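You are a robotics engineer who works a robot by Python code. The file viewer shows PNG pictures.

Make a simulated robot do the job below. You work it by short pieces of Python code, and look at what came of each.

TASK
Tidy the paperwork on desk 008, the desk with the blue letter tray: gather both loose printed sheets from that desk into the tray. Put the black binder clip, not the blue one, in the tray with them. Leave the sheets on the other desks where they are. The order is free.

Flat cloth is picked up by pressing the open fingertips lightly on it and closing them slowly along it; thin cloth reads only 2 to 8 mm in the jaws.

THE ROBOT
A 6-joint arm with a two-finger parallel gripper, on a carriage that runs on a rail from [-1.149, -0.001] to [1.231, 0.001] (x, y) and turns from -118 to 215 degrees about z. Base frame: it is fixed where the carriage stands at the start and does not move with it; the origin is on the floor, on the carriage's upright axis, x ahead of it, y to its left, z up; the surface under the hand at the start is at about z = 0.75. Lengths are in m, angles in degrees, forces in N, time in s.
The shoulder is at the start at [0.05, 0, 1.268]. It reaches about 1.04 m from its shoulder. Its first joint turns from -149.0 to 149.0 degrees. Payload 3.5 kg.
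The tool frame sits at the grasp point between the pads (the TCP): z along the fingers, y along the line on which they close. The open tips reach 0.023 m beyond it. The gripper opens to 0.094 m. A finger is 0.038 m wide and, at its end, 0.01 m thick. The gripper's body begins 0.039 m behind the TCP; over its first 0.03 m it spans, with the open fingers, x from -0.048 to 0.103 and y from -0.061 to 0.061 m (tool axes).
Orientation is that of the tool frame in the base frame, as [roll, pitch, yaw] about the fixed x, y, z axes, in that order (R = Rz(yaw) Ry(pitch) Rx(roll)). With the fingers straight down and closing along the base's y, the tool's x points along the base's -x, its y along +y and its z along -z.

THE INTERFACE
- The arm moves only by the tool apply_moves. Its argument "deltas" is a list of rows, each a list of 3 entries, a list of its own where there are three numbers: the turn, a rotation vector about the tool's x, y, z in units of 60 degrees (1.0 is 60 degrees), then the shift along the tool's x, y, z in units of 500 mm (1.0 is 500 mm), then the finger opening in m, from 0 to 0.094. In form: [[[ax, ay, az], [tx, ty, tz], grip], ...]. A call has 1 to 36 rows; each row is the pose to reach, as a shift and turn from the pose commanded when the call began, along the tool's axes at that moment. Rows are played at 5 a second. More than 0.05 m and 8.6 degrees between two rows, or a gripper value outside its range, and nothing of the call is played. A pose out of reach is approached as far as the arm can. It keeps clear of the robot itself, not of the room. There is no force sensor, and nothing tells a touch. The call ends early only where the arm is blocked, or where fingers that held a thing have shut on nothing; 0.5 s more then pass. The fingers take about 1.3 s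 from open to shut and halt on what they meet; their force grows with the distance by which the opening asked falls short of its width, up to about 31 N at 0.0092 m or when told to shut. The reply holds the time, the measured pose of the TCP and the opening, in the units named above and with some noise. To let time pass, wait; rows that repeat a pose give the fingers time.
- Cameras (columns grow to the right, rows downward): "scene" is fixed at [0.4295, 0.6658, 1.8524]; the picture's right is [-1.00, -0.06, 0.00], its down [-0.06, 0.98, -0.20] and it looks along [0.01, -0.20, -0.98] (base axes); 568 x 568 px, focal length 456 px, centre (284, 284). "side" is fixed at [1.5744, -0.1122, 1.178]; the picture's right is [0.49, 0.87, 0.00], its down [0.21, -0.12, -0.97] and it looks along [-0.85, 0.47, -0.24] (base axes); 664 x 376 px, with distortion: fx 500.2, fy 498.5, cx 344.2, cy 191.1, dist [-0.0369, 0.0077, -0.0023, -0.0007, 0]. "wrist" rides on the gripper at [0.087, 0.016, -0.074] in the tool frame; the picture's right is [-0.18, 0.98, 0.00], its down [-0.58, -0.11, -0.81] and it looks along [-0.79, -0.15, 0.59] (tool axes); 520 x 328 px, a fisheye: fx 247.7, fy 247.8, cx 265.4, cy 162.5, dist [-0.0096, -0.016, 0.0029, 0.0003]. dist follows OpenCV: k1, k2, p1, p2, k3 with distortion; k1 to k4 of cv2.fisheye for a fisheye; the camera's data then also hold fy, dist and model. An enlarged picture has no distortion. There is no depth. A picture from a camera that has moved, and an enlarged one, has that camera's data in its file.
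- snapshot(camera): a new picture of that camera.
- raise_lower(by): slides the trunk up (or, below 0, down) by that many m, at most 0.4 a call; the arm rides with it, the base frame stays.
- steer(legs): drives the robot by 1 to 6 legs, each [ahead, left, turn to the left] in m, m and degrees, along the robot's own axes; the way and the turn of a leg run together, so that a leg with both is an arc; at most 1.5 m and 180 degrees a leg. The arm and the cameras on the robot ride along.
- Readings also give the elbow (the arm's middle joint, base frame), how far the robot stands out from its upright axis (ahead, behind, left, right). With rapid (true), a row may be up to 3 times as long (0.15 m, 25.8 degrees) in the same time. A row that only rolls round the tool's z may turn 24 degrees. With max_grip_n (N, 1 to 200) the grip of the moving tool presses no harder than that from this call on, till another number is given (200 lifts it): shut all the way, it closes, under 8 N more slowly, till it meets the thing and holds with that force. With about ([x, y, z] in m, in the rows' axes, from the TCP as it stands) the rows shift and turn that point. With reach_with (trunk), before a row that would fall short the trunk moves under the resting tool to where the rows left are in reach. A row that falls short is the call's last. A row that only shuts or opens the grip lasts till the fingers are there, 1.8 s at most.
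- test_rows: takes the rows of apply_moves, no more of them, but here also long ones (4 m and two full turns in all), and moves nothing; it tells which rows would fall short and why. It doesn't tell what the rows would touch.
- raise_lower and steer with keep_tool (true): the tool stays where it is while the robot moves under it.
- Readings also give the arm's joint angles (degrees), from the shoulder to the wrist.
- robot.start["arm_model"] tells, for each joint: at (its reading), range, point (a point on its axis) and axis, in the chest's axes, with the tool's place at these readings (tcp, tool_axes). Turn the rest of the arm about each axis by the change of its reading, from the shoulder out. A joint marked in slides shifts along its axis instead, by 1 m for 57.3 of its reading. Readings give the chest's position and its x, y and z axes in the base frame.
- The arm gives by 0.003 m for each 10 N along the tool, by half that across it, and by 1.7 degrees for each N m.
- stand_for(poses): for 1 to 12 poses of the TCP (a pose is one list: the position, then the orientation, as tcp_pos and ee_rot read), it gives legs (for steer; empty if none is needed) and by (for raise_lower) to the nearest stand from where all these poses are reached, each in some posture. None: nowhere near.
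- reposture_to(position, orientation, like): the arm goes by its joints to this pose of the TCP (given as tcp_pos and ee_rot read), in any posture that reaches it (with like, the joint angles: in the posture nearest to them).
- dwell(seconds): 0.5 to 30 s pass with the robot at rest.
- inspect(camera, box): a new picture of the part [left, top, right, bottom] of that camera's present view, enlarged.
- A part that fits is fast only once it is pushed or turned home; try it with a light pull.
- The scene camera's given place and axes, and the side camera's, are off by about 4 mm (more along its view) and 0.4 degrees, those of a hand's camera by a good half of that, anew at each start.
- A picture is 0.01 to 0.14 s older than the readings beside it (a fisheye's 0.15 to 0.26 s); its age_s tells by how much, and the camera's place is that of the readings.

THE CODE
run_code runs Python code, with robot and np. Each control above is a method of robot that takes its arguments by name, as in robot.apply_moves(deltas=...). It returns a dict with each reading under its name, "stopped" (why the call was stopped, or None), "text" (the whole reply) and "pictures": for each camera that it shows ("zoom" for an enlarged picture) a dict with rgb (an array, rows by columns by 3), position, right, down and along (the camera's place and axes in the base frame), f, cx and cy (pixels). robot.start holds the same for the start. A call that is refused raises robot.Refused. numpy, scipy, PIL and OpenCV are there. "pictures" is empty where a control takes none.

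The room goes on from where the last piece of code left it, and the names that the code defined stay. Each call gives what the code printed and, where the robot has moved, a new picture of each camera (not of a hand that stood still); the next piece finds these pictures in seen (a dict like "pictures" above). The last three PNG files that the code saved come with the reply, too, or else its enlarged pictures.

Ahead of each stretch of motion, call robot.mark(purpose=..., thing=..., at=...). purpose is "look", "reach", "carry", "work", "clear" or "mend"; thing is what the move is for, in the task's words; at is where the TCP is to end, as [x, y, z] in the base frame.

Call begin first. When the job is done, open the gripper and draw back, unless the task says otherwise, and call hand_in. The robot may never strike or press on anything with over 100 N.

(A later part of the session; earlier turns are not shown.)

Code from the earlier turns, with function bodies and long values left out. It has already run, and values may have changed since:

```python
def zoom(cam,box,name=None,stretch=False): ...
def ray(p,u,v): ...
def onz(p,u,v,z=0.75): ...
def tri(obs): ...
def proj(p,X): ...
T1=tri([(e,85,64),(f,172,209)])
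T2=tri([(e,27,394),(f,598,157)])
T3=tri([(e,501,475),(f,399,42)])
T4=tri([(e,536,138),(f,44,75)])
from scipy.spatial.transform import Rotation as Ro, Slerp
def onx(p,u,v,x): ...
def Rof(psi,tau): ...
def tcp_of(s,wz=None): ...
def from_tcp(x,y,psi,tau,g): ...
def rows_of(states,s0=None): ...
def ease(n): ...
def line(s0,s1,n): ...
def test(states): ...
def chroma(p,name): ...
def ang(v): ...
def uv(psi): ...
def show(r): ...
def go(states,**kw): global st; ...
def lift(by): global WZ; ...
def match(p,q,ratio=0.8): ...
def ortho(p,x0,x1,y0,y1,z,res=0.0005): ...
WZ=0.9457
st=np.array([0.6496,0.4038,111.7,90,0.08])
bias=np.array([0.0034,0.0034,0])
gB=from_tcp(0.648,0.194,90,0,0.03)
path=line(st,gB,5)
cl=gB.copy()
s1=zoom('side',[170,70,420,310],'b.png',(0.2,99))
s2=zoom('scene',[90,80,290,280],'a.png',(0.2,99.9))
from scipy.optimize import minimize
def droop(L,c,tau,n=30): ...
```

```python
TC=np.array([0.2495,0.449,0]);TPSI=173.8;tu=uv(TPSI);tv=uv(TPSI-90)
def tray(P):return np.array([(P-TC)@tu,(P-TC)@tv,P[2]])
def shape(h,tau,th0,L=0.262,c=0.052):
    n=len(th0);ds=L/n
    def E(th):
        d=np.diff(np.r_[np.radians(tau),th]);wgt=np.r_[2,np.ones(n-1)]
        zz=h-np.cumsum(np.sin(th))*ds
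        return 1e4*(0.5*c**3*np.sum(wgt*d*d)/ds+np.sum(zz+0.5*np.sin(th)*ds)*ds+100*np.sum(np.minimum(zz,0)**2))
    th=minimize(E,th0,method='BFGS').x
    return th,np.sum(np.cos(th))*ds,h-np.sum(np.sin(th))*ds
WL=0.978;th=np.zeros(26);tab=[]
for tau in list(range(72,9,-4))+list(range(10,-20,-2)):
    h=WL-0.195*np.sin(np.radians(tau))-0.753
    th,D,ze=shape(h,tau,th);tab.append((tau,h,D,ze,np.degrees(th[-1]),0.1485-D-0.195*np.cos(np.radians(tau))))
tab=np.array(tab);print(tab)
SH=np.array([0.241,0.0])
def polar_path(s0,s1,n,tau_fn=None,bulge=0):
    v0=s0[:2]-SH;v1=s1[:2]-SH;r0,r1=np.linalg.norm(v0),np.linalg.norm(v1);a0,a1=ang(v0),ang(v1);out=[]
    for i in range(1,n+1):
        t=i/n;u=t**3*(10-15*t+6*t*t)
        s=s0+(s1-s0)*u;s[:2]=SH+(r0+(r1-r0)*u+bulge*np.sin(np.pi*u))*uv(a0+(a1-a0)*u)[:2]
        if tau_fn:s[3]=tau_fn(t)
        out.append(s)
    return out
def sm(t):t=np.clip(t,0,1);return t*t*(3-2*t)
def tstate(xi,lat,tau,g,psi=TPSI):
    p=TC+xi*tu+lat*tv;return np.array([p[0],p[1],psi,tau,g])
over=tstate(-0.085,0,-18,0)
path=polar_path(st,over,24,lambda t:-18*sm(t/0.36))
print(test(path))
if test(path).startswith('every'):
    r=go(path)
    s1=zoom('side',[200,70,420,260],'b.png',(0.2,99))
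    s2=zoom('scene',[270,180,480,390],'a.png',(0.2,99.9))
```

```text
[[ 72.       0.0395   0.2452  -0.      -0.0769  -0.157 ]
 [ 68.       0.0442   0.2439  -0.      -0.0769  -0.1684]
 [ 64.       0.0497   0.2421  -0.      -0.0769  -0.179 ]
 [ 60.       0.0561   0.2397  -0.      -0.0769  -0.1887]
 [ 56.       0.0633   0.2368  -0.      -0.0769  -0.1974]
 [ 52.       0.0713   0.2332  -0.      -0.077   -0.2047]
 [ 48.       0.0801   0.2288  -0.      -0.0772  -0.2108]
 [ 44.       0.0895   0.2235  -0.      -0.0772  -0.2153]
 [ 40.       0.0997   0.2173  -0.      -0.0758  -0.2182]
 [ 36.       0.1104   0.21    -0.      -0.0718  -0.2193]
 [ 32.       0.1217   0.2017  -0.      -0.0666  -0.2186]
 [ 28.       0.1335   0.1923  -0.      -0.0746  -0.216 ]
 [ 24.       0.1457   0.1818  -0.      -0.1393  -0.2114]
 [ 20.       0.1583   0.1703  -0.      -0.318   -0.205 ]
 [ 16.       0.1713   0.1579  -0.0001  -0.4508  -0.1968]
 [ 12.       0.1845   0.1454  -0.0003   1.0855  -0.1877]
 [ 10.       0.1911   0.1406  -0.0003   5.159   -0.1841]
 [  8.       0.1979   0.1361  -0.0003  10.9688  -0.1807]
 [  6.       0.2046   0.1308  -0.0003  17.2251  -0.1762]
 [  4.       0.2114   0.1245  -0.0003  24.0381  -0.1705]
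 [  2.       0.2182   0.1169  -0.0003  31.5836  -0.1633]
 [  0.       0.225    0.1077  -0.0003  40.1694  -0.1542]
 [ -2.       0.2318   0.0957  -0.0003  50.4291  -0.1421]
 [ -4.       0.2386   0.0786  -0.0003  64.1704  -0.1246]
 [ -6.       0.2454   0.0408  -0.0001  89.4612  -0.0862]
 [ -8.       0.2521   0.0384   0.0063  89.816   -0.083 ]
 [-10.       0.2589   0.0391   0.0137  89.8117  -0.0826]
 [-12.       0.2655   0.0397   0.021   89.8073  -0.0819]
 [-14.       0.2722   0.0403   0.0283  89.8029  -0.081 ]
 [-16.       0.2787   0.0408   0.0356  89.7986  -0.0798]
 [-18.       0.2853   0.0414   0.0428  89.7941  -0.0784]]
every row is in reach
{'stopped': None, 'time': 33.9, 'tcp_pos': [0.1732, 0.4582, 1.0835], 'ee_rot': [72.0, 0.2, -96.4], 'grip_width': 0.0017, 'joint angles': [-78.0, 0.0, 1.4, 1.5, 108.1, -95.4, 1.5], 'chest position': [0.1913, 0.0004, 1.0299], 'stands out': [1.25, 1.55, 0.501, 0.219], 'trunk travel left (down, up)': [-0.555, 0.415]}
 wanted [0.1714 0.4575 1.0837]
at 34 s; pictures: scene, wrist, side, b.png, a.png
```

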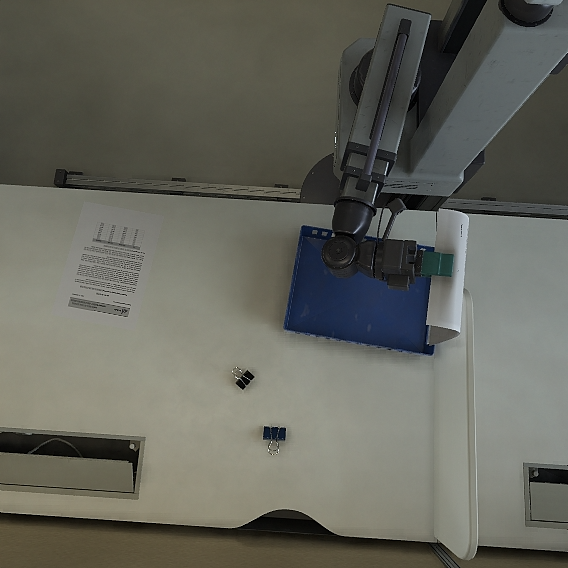

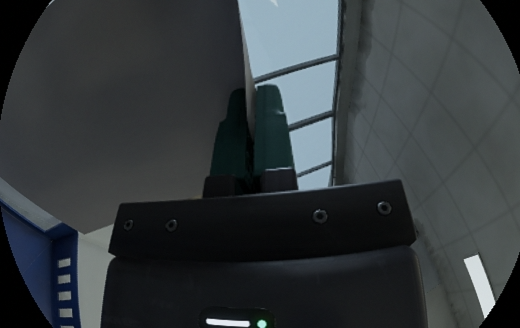

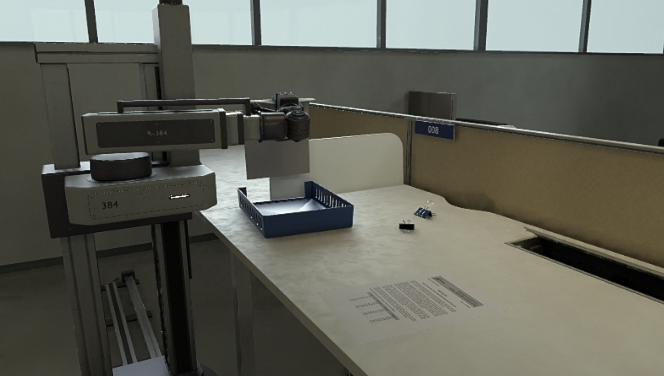

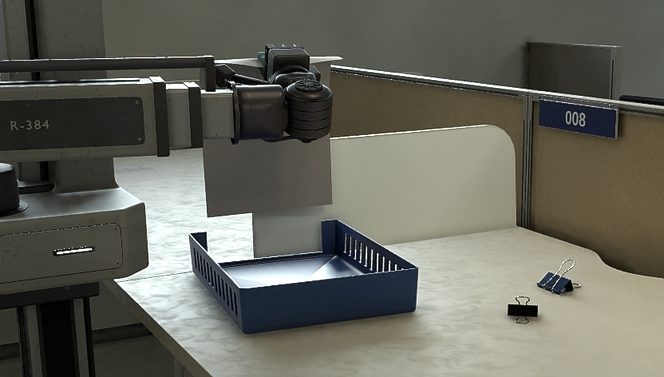

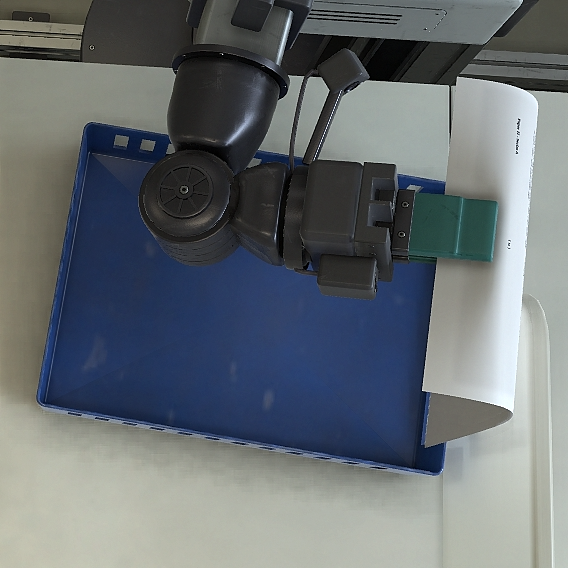

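```python
X,er=tri([(s2,425,447),(s1,332,204)]);print(X,er,tray(X))
w1=zoom('wrist',[20,170,160,290],'c.png',(0.2,99.9))
for t in (T1,T2,T3,T4):print('rim',tray(t[0]))
print('other',tray(onz(s1,207,217,X[2])))
X2,er=tri([(seen['wrist'],83,233),(s1,207,217)]);print(tray(X2),er)
for q in ((85,123),(37,403),(443,475)):print(tray(onz(s2,*q,0.8124)))
print(tray(onz(s2,425,447,X[2])))
```

```text
[0.1186 0.5749 0.8445] [0.0026560925859046266, 0.0026560925859047584] [0.1438 0.1111 0.8445]
rim [-0.1738 -0.1245  0.8124]
rim [-0.1734  0.1285  0.8142]
rim [0.1709 0.1275 0.8114]
rim [ 0.1696 -0.1253  0.8112]
other [ 0.1289 -0.1039  0.8445]
[ 0.0759 -0.0525  0.9084] [0.08122683433455913, 0.08122683433455911]
[-0.1754 -0.1225  0.8124]
[-0.1748  0.129   0.8124]
[0.1695 0.1302 0.8124]
[0.1426 0.1135 0.8445]
at 35 s; pictures: c.png
```

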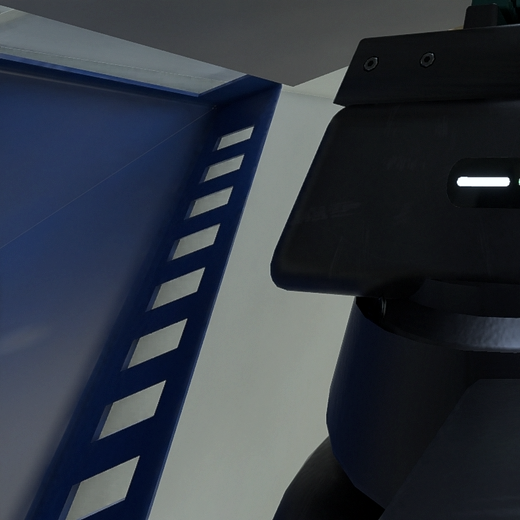

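```python
from scipy.interpolate import PchipInterpolator as PC
kt=[-18,-12,-8,-6,-4,-2,0,4,8,16,24,32,40,48,56,64,72]
kx=[-0.085,-0.085,-0.092,-0.106,-0.127,-0.145,-0.158,-0.175,-0.186,-0.201,-0.214,-0.221,-0.221,-0.214,-0.2015,-0.183,-0.161]
fx=PC(kt,kx)
for dpsi in (0,-2,-3,-4,-5):
    P=[tstate(float(fx(t)),-0.003,t,0,TPSI+dpsi) for t in kt[1:]];print(dpsi,test(P)[:150])
for dx in (0.04,0.06,0.08):
    P=[tstate(float(fx(t)),-0.003,t,0)-np.array([dx,0,0,0,0]) for t in kt[1:]];print(dx,test(P)[:150])
```

```text
0 would fall short: row 10, 11, 12, 13, 14, 15, 16 (row 10: the arm would meet the robot's body; short by 0.033 m and 9.0 degrees; another posture of th
-2 would fall short: row 10, 11, 12, 13, 14, 15, 16 (row 10: the arm would meet the robot's body; short by 0.01 m and 3.0 degrees; another posture of the
-3 would fall short: row 11, 12, 13, 14, 15, 16 (row 11: the arm would meet the robot's body; short by 0.027 m and 8.0 degrees; another posture of the ar
-4 would fall short: row 11, 12, 13, 14, 15, 16 (row 11: the arm would meet the robot's body; short by 0.016 m and 5.0 degrees; another posture of the ar
-5 every row is in reach
0.04 would fall short: row 11, 12 (row 11: the arm would meet the robot's body; short by 0.01 m and 3.0 degrees; another posture of the arm reaches the las
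0.06 every row is in reach
0.08 every row is in reach
at 35 s; pictures: scene, wrist, side
```

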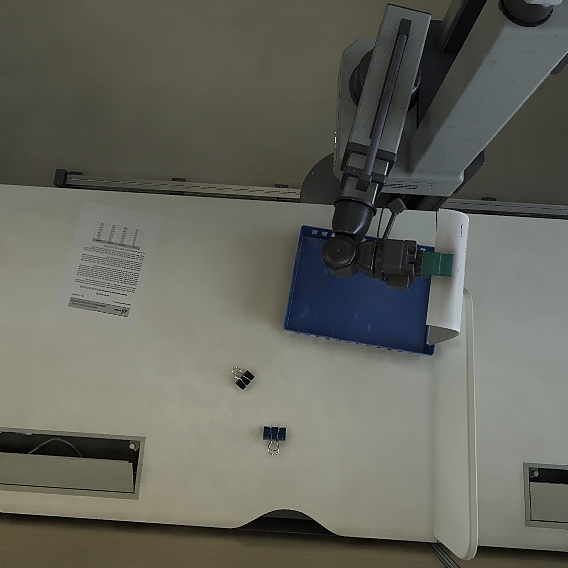

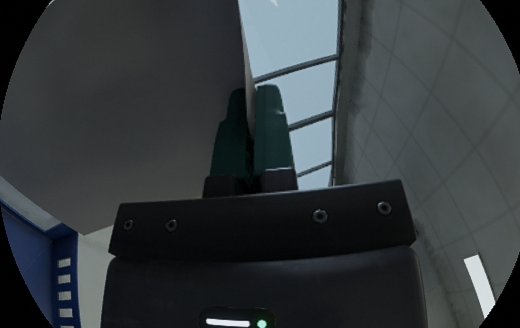

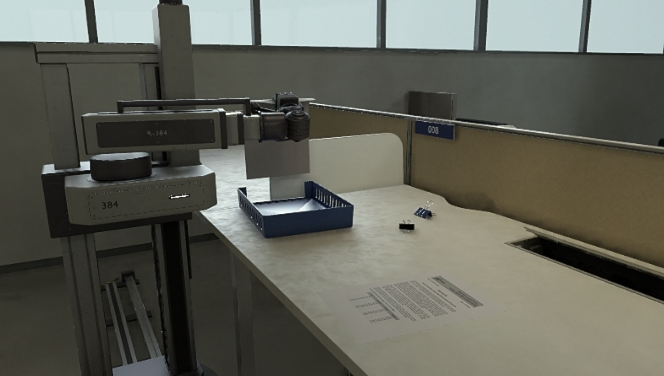

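```python
r=robot.steer(legs=[[0.08,0,0]],keep_tool=True);show(r)
SH=np.array([r['chest position'][0]+0.05,0])
print('err',np.array(r['tcp_pos'])-tcp_of(st))
assert r['stopped'] is None and np.linalg.norm(np.array(r['tcp_pos'])-tcp_of(st))<0.005
r=lift(WL-WZ)
assert r['stopped'] is None
taus=[-17,-14.5,-11.5,-9,-7.3,-6,-4.7,-3.4,-2,-0.3,2,5,8,11,13,14]
P=[tstate(float(fx(t)),-0.003*sm(i/3),t,0) for i,t in enumerate(taus)]
print(test(P))
if test(P).startswith('every'):
    r=go(P)
    s1=zoom('side',[200,70,420,260],'b.png',(0.2,99))
    s2=zoom('scene',[240,170,470,400],'a.png',(0.2,99.9))
```

```text
{'stopped': None, 'time': 36.9, 'tcp_pos': [0.1725, 0.4568, 1.0841], 'ee_rot': [71.9, 0.3, -96.4], 'grip_width': 0.0017, 'joint angles': [-88.3, 0.0, 1.1, 1.2, 108.2, -85.6, -1.7], 'chest position': [0.2715, -0.0009, 1.0306], 'stands out': [1.17, 1.631, 0.5, 0.219], 'trunk travel left (down, up)': [-0.555, 0.415]}
err [ 0.0011 -0.0007  0.0004]
{'stopped': None, 'time': 38.2, 'tcp_pos': [0.1726, 0.4568, 1.0316], 'ee_rot': [71.9, 0.2, -96.4], 'grip_width': 0.0017, 'joint angles': [-88.3, 0.0, 1.1, 1.2, 108.1, -85.7, -1.7], 'chest position': [0.2721, 0.0006, 0.9771], 'stands out': [1.17, 1.631, 0.5, 0.218], 'trunk travel left (down, up)': [-0.503, 0.467]}
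 wanted [0.1714 0.4575 1.0312]
every row is in reach
{'stopped': None, 'time': 42.0, 'tcp_pos': [0.2807, 0.4422, 0.9369], 'ee_rot': [103.9, 0.3, -96.6], 'grip_width': 0.0017, 'joint angles': [-73.6, 0.0, 1.1, 1.2, 75.9, -99.5, -2.7], 'chest position': [0.2721, 0.0006, 0.9771], 'stands out': [1.17, 1.631, 0.485, 0.218], 'trunk travel left (down, up)': [-0.503, 0.467]}
 wanted [0.2797 0.4427 0.9364]
at 42 s; pictures: scene, wrist, side, b.png, a.png
```

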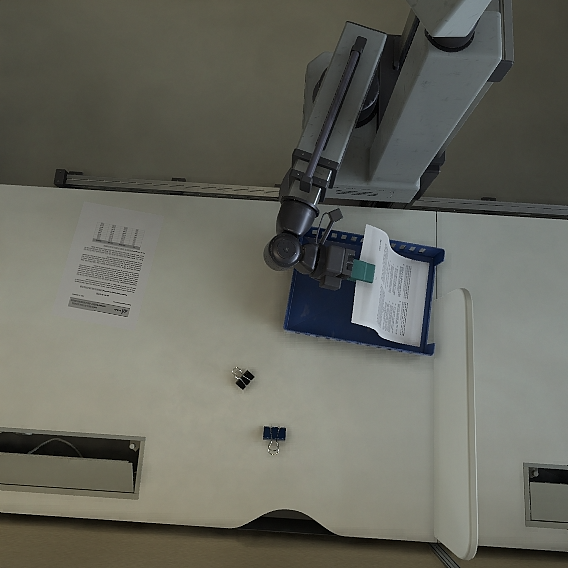

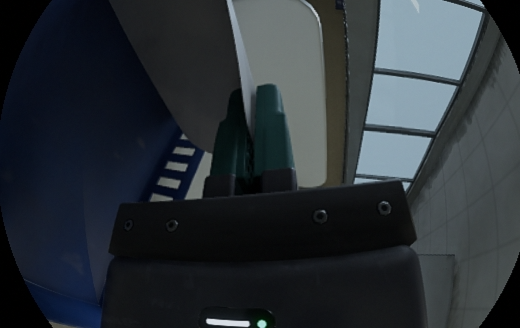

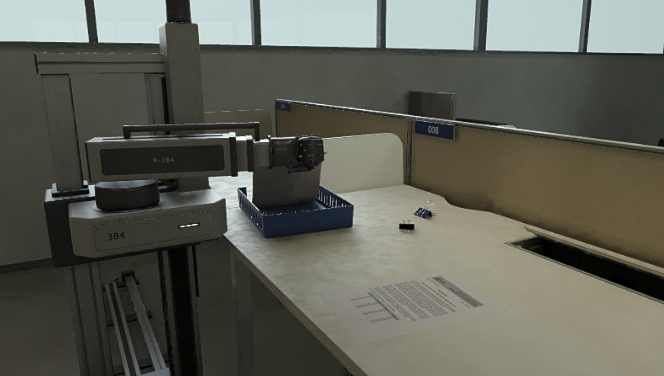

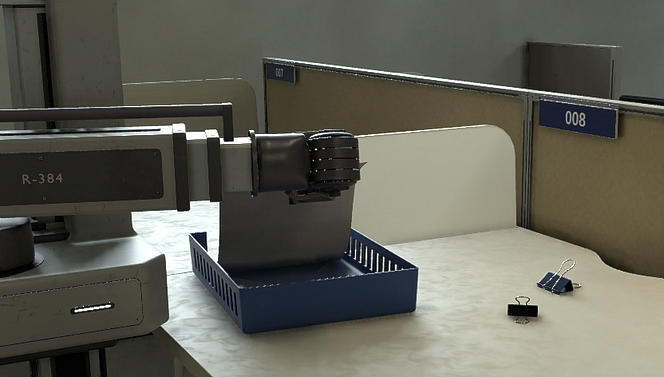

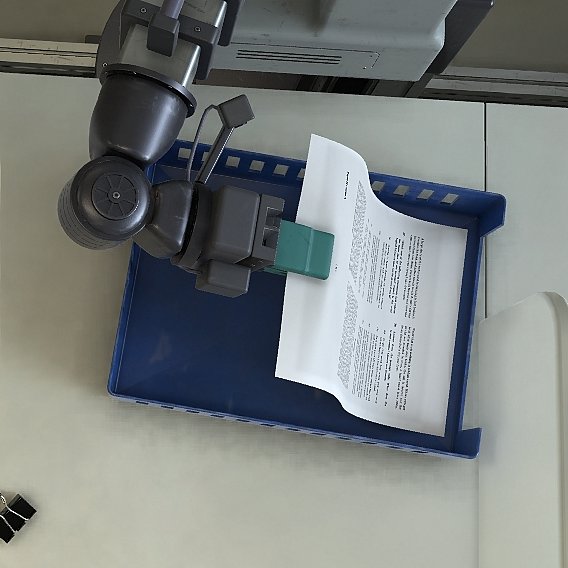

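```python
print(tray(onz(s2,468,230,0.754)),tray(onz(s2,444,437,0.754)))
taus=14+(72-14)*ease(14)
P=[tstate(float(fx(t)),-0.003,t,0) for t in taus]
print(test(P))
if test(P).startswith('every'):
    r=go(P)
    s1=zoom('side',[220,110,400,250],'b.png',(0.2,99))
    s2=zoom('scene',[260,190,460,390],'a.png',(0.2,99.9))
```

```text
[ 0.1531 -0.1002  0.754 ] [0.1525 0.1097 0.754 ]
every row is in reach
{'stopped': None, 'time': 45.5, 'tcp_pos': [0.3579, 0.4349, 0.8138], 'ee_rot': [161.9, 0.1, -96.5], 'grip_width': 0.0017, 'joint angles': [-78.4, 0.0, 1.0, 1.1, 17.9, -91.5, -5.1], 'chest position': [0.2721, 0.0006, 0.9768], 'stands out': [1.17, 1.631, 0.482, 0.219], 'trunk travel left (down, up)': [-0.503, 0.467]}
 wanted [0.3564 0.4344 0.8144]
at 45 s; pictures: scene, wrist, side, b.png, a.png
```

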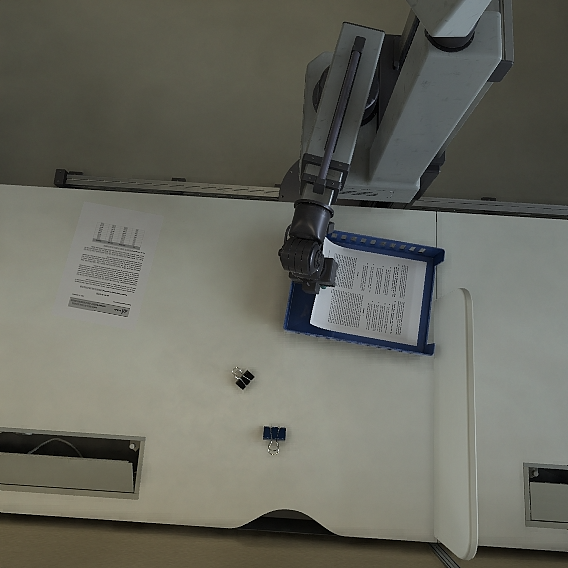

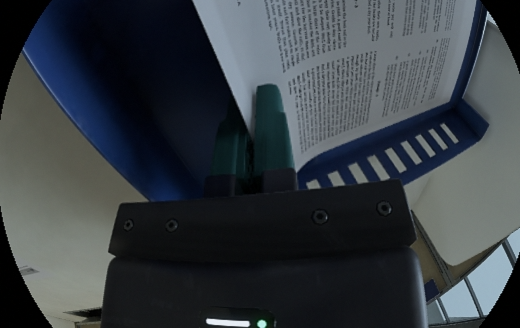

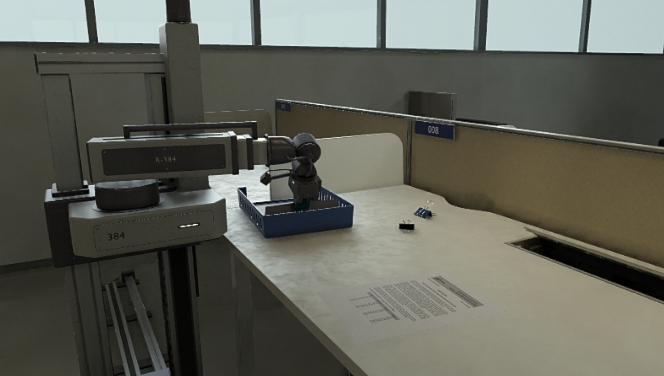

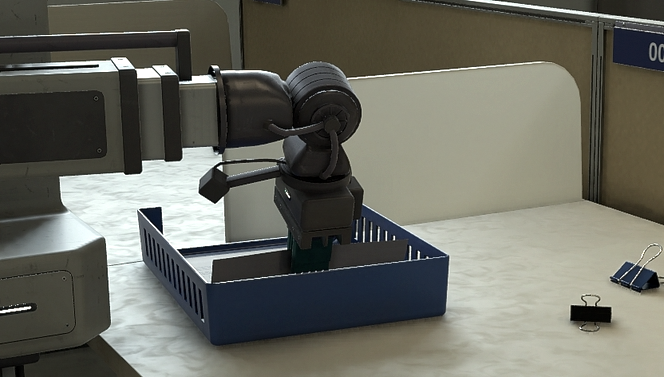

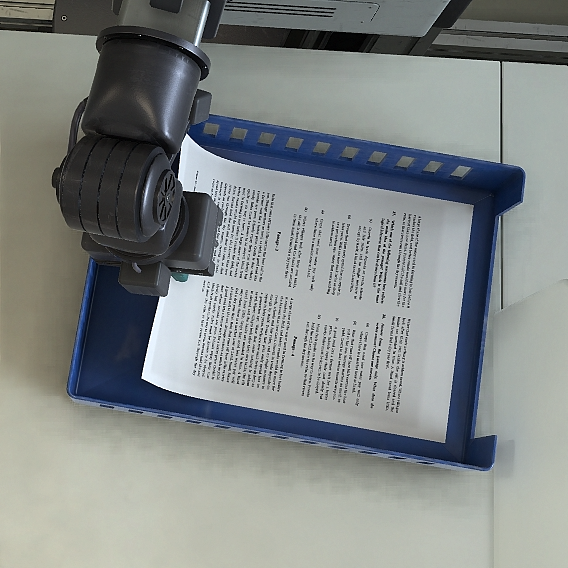

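```python
print(tray(onz(s2,473,205,0.754)),tray(onz(s2,446,443,0.754)))
robot.mark(purpose='clear',thing='the printed sheet in the tray',at=[float(x) for x in tcp_of(st,WZ+0.06)])
op=st.copy();op[4]=0.06
r=go([op])
r=lift(0.06)
s1=zoom('side',[220,110,400,250],'b.png',(0.2,99))
s2=zoom('scene',[260,190,460,390],'a.png',(0.2,99.9))
a=zoom('scene',[30,175,190,335]);chroma(a,'c.png')
```

```text
[ 0.1456 -0.1015  0.754 ] [0.1458 0.1084 0.754 ]
{'stopped': None, 'time': 46.6, 'tcp_pos': [0.3579, 0.4349, 0.814], 'ee_rot': [161.9, 0.1, -96.5], 'grip_width': 0.0601, 'joint angles': [-78.3, 0.0, 1.0, 1.1, 18.0, -91.5, -5.1], 'chest position': [0.2721, 0.0006, 0.9769], 'stands out': [1.17, 1.631, 0.482, 0.219], 'trunk travel left (down, up)': [-0.503, 0.467]}
 wanted [0.3564 0.4344 0.8144]
{'stopped': None, 'time': 47.7, 'tcp_pos': [0.358, 0.4339, 0.8751], 'ee_rot': [161.9, 0.1, -96.5], 'grip_width': 0.0601, 'joint angles': [-78.4, 0.0, 1.0, 1.1, 18.0, -91.5, -5.1], 'chest position': [0.271, 0.0006, 1.0387], 'stands out': [1.17, 1.631, 0.482, 0.219], 'trunk travel left (down, up)': [-0.563, 0.407]}
 wanted [0.3564 0.4344 0.8744]
at 48 s; pictures: scene, wrist, side, b.png, a.png, c.png
```

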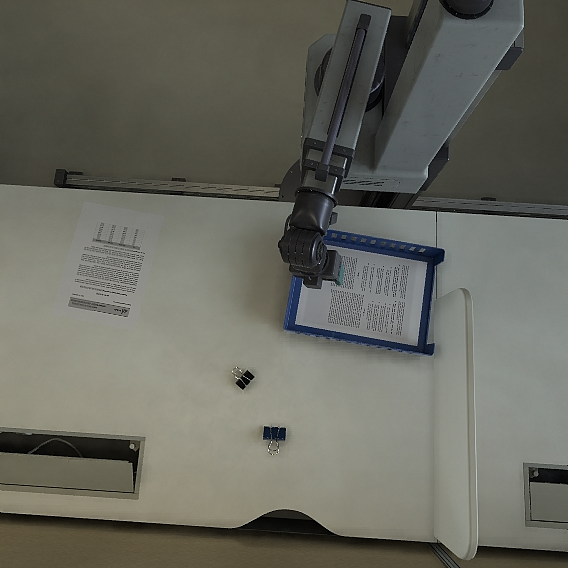

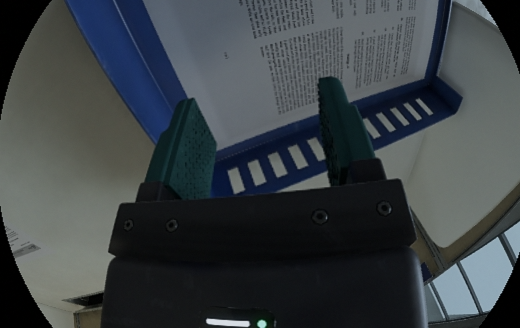

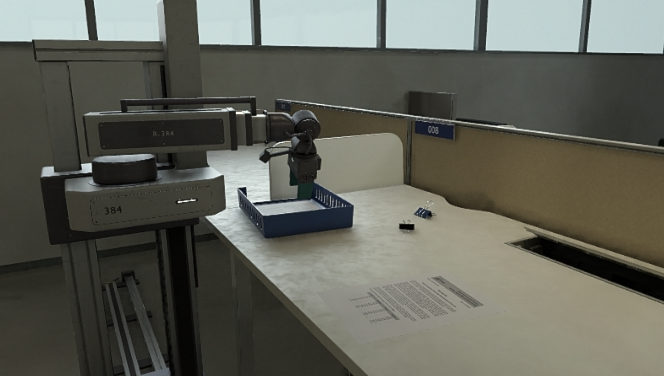

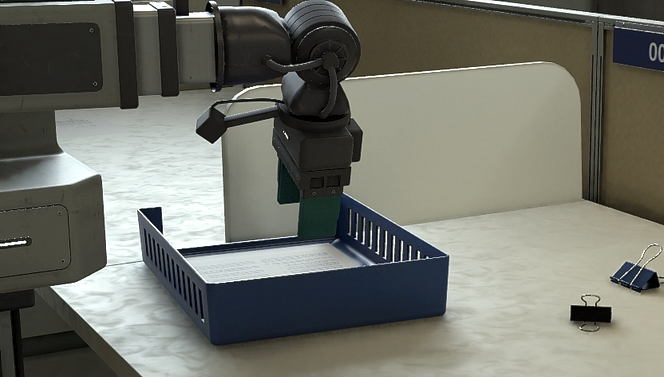

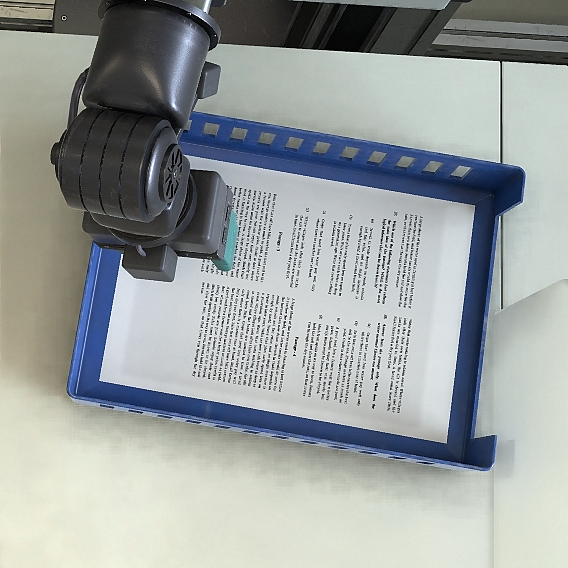

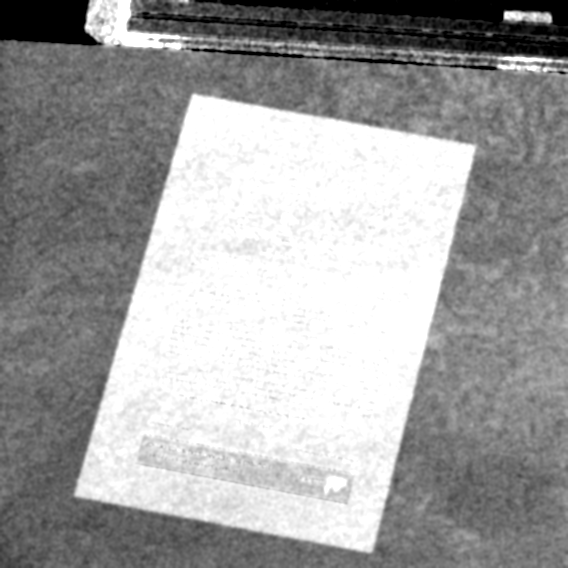

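```python
A1,A2,A3,A4=[onz(a,*q,0.751)-bias for q in ((192,94),(477,146),(373,553),(75,496))]
Ac=(A1+A2+A3+A4)/4;Apsi=ang(A4+A3-A1-A2);print(Ac,Apsi,'edge',onz(a,0,41)-bias,onz(a,567,73)-bias)
Ap=Ac-0.02*uv(Apsi)
robot.mark(purpose='reach',thing='the second printed sheet',at=[float(Ap[0]),float(Ap[1]),0.7735])
P=line(st,np.array([Ap[0],Ap[1],Apsi,90,0.08]),18)
print(test(P));assert test(P).startswith('every')
r=go(P);assert r['stopped'] is None
r=lift(0.9452-WZ)
```

```text
[0.8788 0.4155 0.751 ] 82.982555697419 edge [1.1117 0.2229 0.75  ] [0.6973 0.2212 0.75  ]
every row is in reach
{'stopped': None, 'time': 51.7, 'tcp_pos': [0.8767, 0.3928, 0.8655], 'ee_rot': [179.8, -0.2, 172.6], 'grip_width': 0.0792, 'joint angles': [-35.2, 0.0, 8.0, 8.1, 0.4, -90.0, 42.4], 'chest position': [0.2712, -0.0002, 1.0371], 'stands out': [1.17, 1.631, 0.449, 0.218], 'trunk travel left (down, up)': [-0.563, 0.407]}
 wanted [0.8763 0.3956 0.866 ]
{'stopped': 'the arm was blocked; the commanded pose is now the measured one', 'time': 53.5, 'tcp_pos': [0.8771, 0.3925, 0.7742], 'ee_rot': [-179.9, -0.2, 172.8], 'grip_width': 0.0792, 'joint angles': [-35.3, 0.0, 8.0, 8.1, 0.1, -90.1, 42.4], 'chest position': [0.2706, 0.0001, 0.9459], 'stands out': [1.17, 1.631, 0.449, 0.219], 'trunk travel left (down, up)': [-0.471, 0.499]}
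 wanted [0.8763 0.3956 0.7732]
at 54 s; pictures: scene, wrist, side
```

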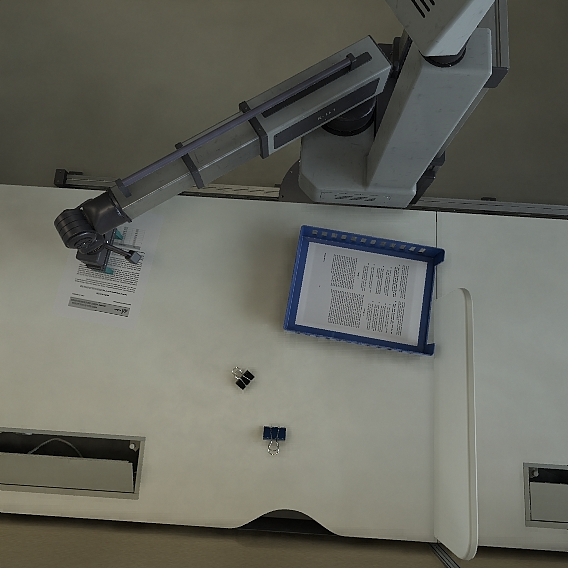

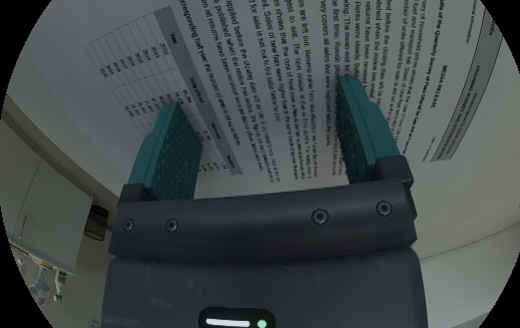

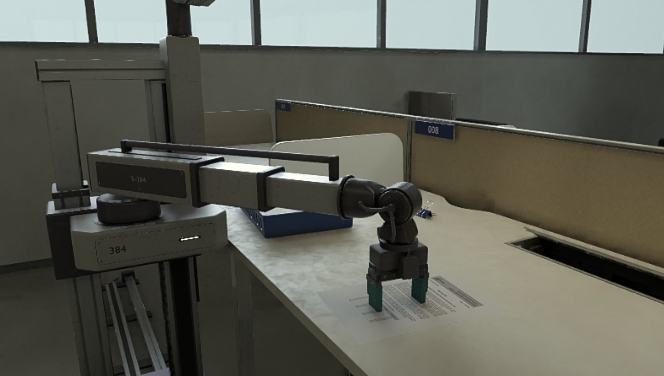

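```python
WZ=0.9458;st=np.array([0.8769,0.3926,82.8,90,0.08])
goalA=np.array([0.87,0.3042,89.8,90,0.08])
robot.mark(purpose='work',thing='slide the second printed sheet over the desk edge',at=[0.87,0.3042,0.7738])
w0=zoom('wrist',[150,0,380,150])
r=go(line(st,goalA,11))
w2=zoom('wrist',[150,0,380,150])
P,Q=match(w0,w2,0.7);print(len(P),np.percentile(np.linalg.norm(Q-P,axis=1),[25,50,75]))
a=zoom('scene',[30,150,190,310]);chroma(a,'a.png')
s1=zoom('side',[260,240,480,366],'b.png',(0.2,99.9))
```

```text
{'stopped': None, 'time': 56.1, 'tcp_pos': [0.8709, 0.3054, 0.7731], 'ee_rot': [-180.0, 0.0, 179.6], 'grip_width': 0.0792, 'joint angles': [-29.1, 0.0, 6.5, 6.6, 0.0, -90.0, 29.4], 'chest position': [0.2705, 0.0002, 0.9458], 'stands out': [1.17, 1.631, 0.359, 0.219], 'trunk travel left (down, up)': [-0.471, 0.499]}
 wanted [0.87   0.3042 0.7738]
1901 [5.3141 6.3089 6.9965]
at 56 s; pictures: scene, wrist, side, a.png, b.png
```

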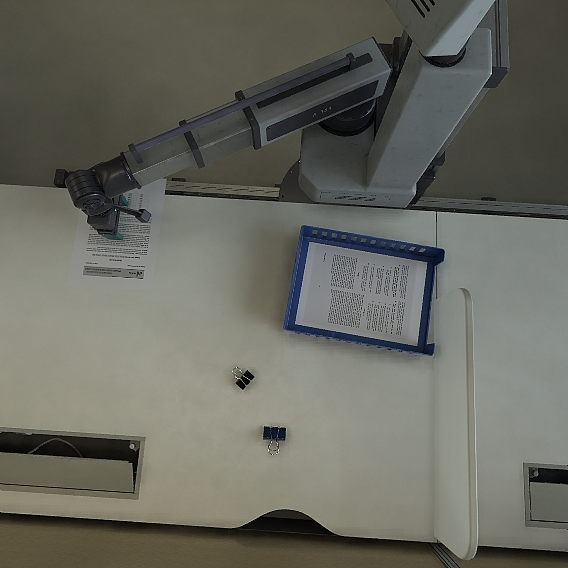

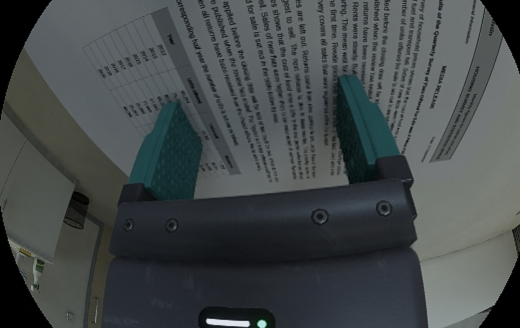

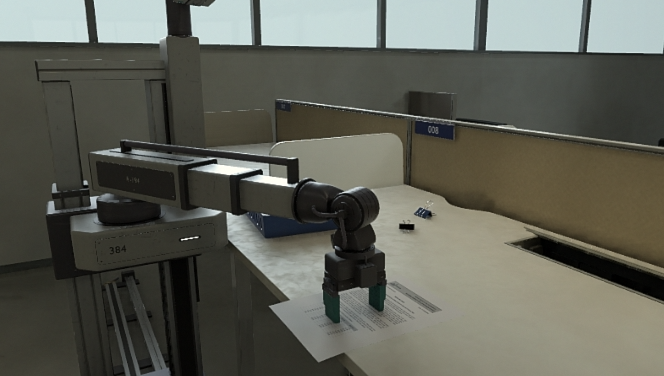

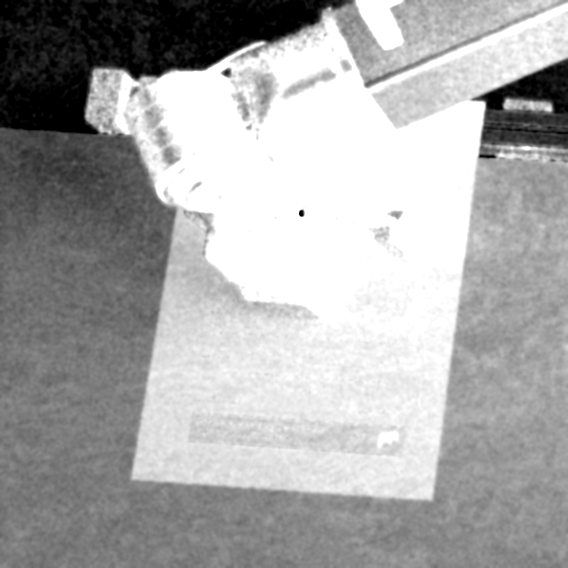

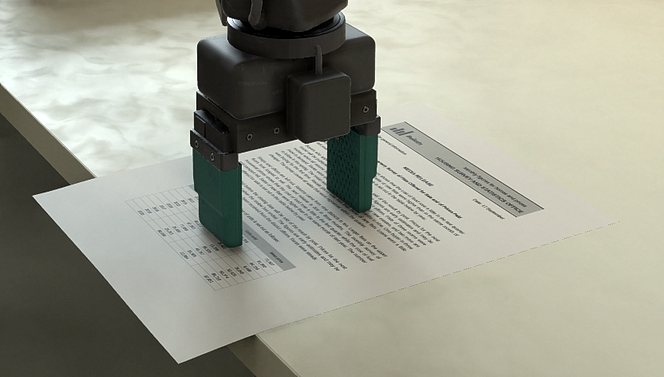

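```python
q3,q4,q2=[onz(a,*q,0.751)-bias for q in ((132,480),(433,500),(485,101))];print(q3,q4,q2,ang(q3-q4),ang(q4-q2))
print(onz(s1,33,196,0.750),onz(s1,179,363,0.750),onz(s1,255,334,0.750))
mid=q2+(q3-q4)/2;print(mid)
xa=float(mid[0])-0.0005
robot.mark(purpose='reach',thing='the overhanging edge of the second printed sheet',at=[xa,0.193,0.7505])
r=lift(0.02);assert r['stopped'] is None
path=line(st,from_tcp(xa,0.14,90,0,0.05),18);assert test(path).startswith('every')
r=go(path);assert r['stopped'] is None
r=lift(0.7505-WZ)
s1=zoom('side',[200,240,420,376],'b.png',(0.2,99.9))
```

```text
[0.9741 0.4748 0.751 ] [0.7636 0.4755 0.751 ] [0.7618 0.1785 0.751 ] -0.200528490067043 89.64692861762563
[0.7677 0.1785 0.75  ] [0.9767 0.1774 0.75  ] [0.9723 0.224  0.75  ]
[0.867  0.1781 0.751 ]
{'stopped': None, 'time': 56.9, 'tcp_pos': [0.8704, 0.3055, 0.7945], 'ee_rot': [-180.0, 0.0, 179.6], 'grip_width': 0.0792, 'joint angles': [-29.1, 0.0, 6.5, 6.6, 0.0, -90.0, 29.3], 'chest position': [0.2701, 0.001, 0.9659], 'stands out': [1.17, 1.631, 0.358, 0.218], 'trunk travel left (down, up)': [-0.491, 0.479]}
 wanted [0.87   0.3042 0.7938]
{'stopped': None, 'time': 60.9, 'tcp_pos': [0.8679, 0.1399, 0.9663], 'ee_rot': [90.0, -0.4, 179.8], 'grip_width': 0.0519, 'joint angles': [3.4, 0.0, 4.2, 4.3, 90.0, -93.3, 0.4], 'chest position': [0.2702, 0.001, 0.9655], 'stands out': [1.17, 1.631, 0.289, 0.219], 'trunk travel left (down, up)': [-0.491, 0.479]}
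 wanted [0.8665 0.14   0.9658]
{'stopped': None, 'time': 63.6, 'tcp_pos': [0.8668, 0.1399, 0.7491], 'ee_rot': [89.9, -0.4, 179.9], 'grip_width': 0.0519, 'joint angles': [3.4, 0.0, 4.2, 4.3, 90.1, -93.3, 0.4], 'chest position': [0.2718, 0.0017, 0.7495], 'stands out': [1.17, 1.631, 0.289, 0.219], 'trunk travel left (down, up)': [-0.275, 0.695]}
 wanted [0.8665 0.14   0.7505]
at 64 s; pictures: scene, wrist, side, b.png
```

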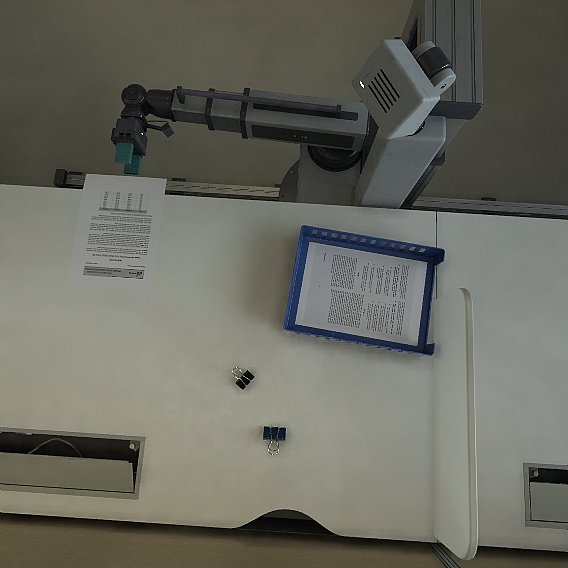

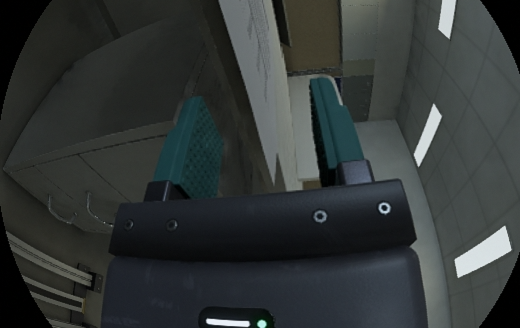

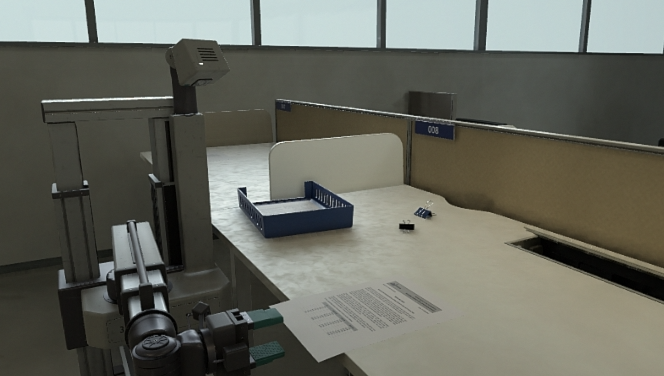

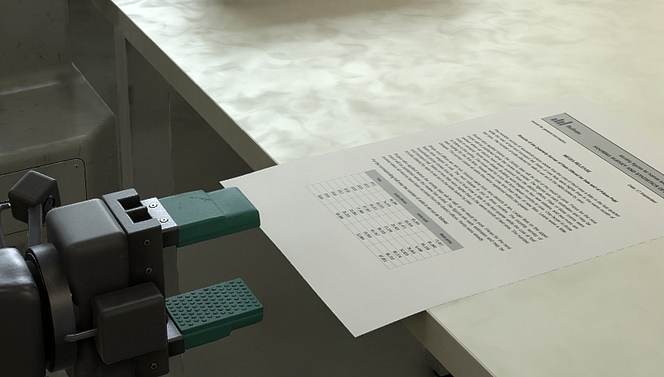

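```python
gA=from_tcp(xa,0.192,90,0,0.03)
cl=gA.copy();cl[4]=0
r=go(line(st,gA,5)+[cl]);assert r['stopped'] is None and 0.0008<r['grip_width']<0.004
robot.mark(purpose='carry',thing='the second printed sheet, into the blue letter tray',at=[0.357,0.434,0.815])
r=lift(0.28);assert r['stopped'] is None and 0.0008<r['grip_width']<0.004
s0=zoom('side',[170,70,450,376],'c.png',(0.2,99))
over=tstate(-0.088,-0.003,-18,0)
path=polar_path(st,over,26,lambda t:-18*sm(t/0.42))
print(test(path));assert test(path).startswith('every')
r=go(path)
s1=zoom('side',[200,70,420,260],'b.png',(0.2,99))
s2=zoom('scene',[270,180,480,390],'a.png',(0.2,99.9))
```

```text
{'stopped': None, 'time': 65.9, 'tcp_pos': [0.8673, 0.1908, 0.751], 'ee_rot': [90.1, -0.4, 180.0], 'grip_width': 0.0016, 'joint angles': [-2.1, 0.0, 4.1, 4.2, 89.9, -88.0, 0.4], 'chest position': [0.2716, 0.0001, 0.752], 'stands out': [1.17, 1.631, 0.289, 0.218], 'trunk travel left (down, up)': [-0.275, 0.695]}
 wanted [0.8665 0.192  0.7505]
{'stopped': None, 'time': 69.6, 'tcp_pos': [0.8674, 0.1915, 1.0293], 'ee_rot': [90.0, -0.4, 180.0], 'grip_width': 0.0016, 'joint angles': [-2.1, 0.0, 4.1, 4.2, 90.0, -88.0, 0.4], 'chest position': [0.2718, -0.0001, 1.0303], 'stands out': [1.17, 1.631, 0.289, 0.218], 'trunk travel left (down, up)': [-0.555, 0.415]}
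 wanted [0.8665 0.192  1.0305]
every row is in reach
Traceback (most recent call last):
  File "code32", line 11, in <module>
    r=go(path)
  File "code12", line 14, in go
    r=robot.apply_moves(deltas=rows_of(states),**kw);st=np.array(states[-1]);show(r);print(' wanted',tcp_of(st));return r
Refused: row 10 steps farther than a row can; nothing moved
at 70 s; pictures: scene, wrist, side, c.png
```

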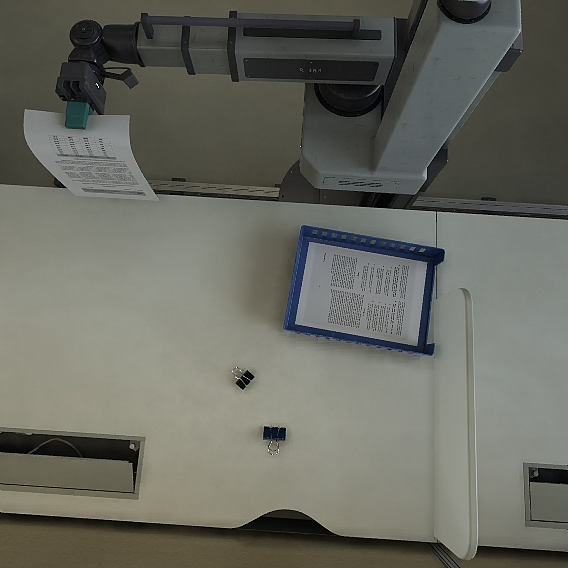

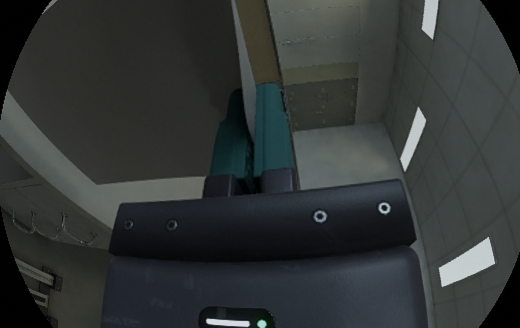

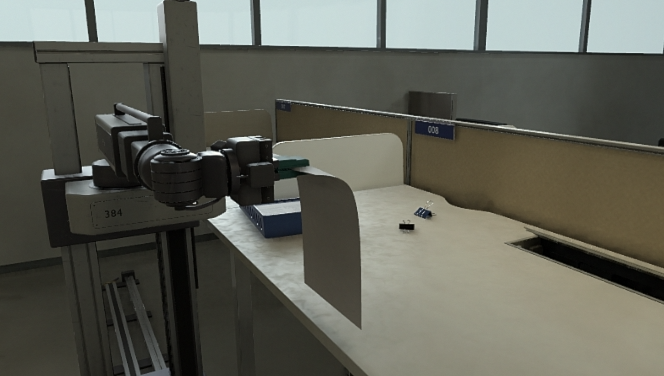

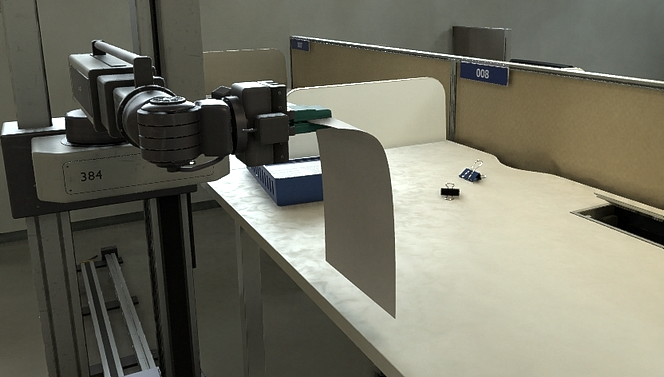

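```python
def maxstep(path):
    Q=[st]+list(path)
    return max(np.linalg.norm(tcp_of(p)-tcp_of(q)) for p,q in zip(Q,Q[1:])),max(np.degrees(Ro.from_matrix(Rof(p[2],p[3]).T@Rof(q[2],q[3])).magnitude()) for p,q in zip(Q,Q[1:]))
path=polar_path(st,over,32,lambda t:-18*sm(t/0.42),bulge=-0.03)
print(maxstep(path),test(path));assert test(path).startswith('every')
r=go(path)
s1=zoom('side',[200,70,420,260],'b.png',(0.2,99))
s2=zoom('scene',[270,180,480,390],'a.png',(0.2,99.9))
```

```text
(np.float64(0.04662400360048608), np.float64(4.897384369373326)) every row is in reach
{'stopped': None, 'time': 77.1, 'tcp_pos': [0.1747, 0.4547, 1.084], 'ee_rot': [71.7, -0.1, -96.2], 'grip_width': 0.0016, 'joint angles': [-88.0, 0.0, 1.0, 1.1, 108.4, -85.9, -1.2], 'chest position': [0.2718, -0.0001, 1.0303], 'stands out': [1.17, 1.631, 0.497, 0.219], 'trunk travel left (down, up)': [-0.555, 0.415]}
 wanted [0.174  0.4542 1.0837]
at 77 s; pictures: scene, wrist, side, b.png, a.png
```

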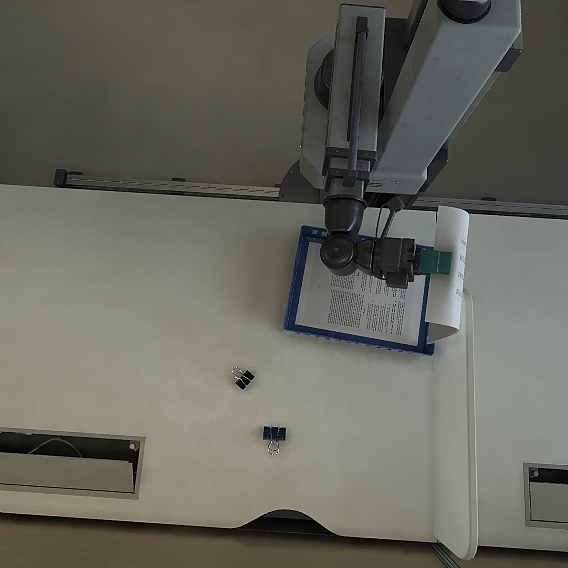

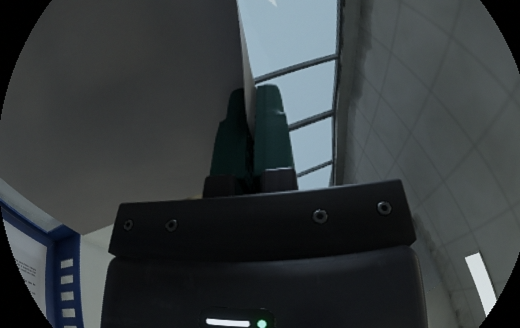

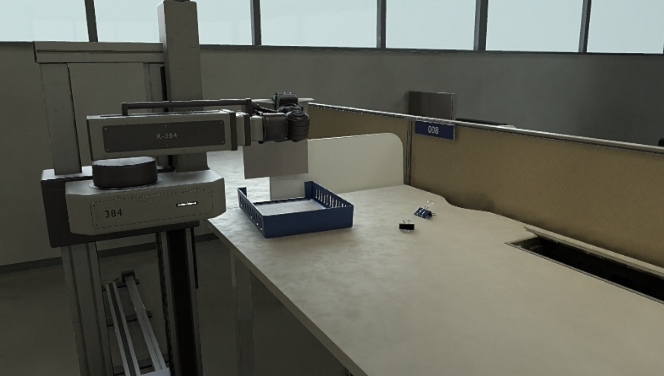

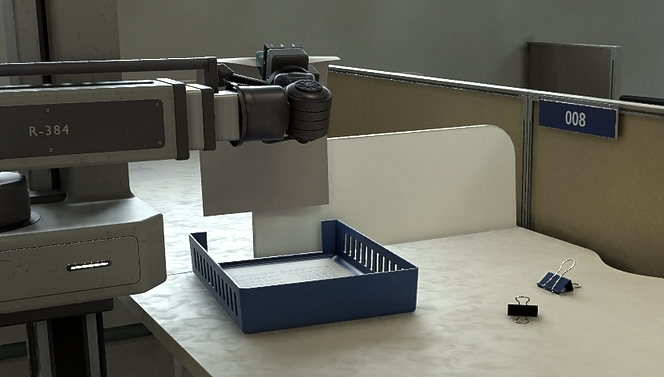

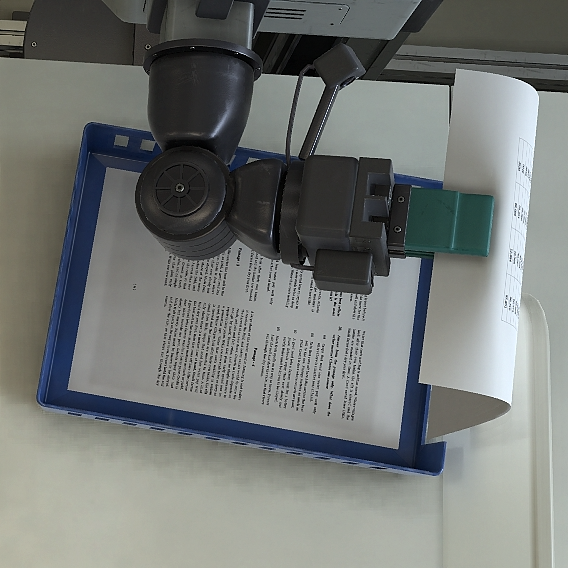

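```python
X,er=tri([(s2,426,443),(s1,329,204)]);print(tray(X),er)
r=lift(WL-WZ);assert r['stopped'] is None
off=PC([-18,-10,14,72],[-0.003,-0.011,-0.008,-0.001])
taus=[-17,-14.5,-11.5,-9,-7.3,-6,-4.7,-3.4,-2,-0.3,2,5,9,14,20,26,32,38,44,50,56,61.5,66,69.5,71.4,72]
P=[tstate(float(fx(t)+off(t)),-0.003,t,0) for t in taus]
print(maxstep(P),test(P));assert test(P).startswith('every')
r=go(P)
s1=zoom('side',[220,110,400,250],'b.png',(0.2,99))
s2=zoom('scene',[260,190,460,390],'a.png',(0.2,99.9))
```

```text
[0.1446 0.1069 0.8445] [0.003485221570425904, 0.0034852215704257172]
{'stopped': None, 'time': 78.4, 'tcp_pos': [0.175, 0.4545, 1.0327], 'ee_rot': [71.8, -0.2, -96.4], 'grip_width': 0.0016, 'joint angles': [-88.0, 0.0, 1.0, 1.1, 108.4, -85.9, -1.2], 'chest position': [0.2697, 0.0007, 0.978], 'stands out': [1.17, 1.631, 0.497, 0.219], 'trunk travel left (down, up)': [-0.503, 0.467]}
 wanted [0.174  0.4542 1.0312]
(np.float64(0.02288608483686059), np.float64(6.000000000000007)) every row is in reach
{'stopped': None, 'time': 84.0, 'tcp_pos': [0.3572, 0.4335, 0.8139], 'ee_rot': [161.8, -0.2, -96.3], 'grip_width': 0.0016, 'joint angles': [-78.2, 0.0, 1.1, 1.1, 18.2, -92.0, -5.1], 'chest position': [0.2698, 0.0007, 0.9781], 'stands out': [1.17, 1.631, 0.482, 0.218], 'trunk travel left (down, up)': [-0.503, 0.467]}
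 wanted [0.3574 0.4343 0.8144]
at 84 s; pictures: scene, wrist, side, b.png, a.png
```

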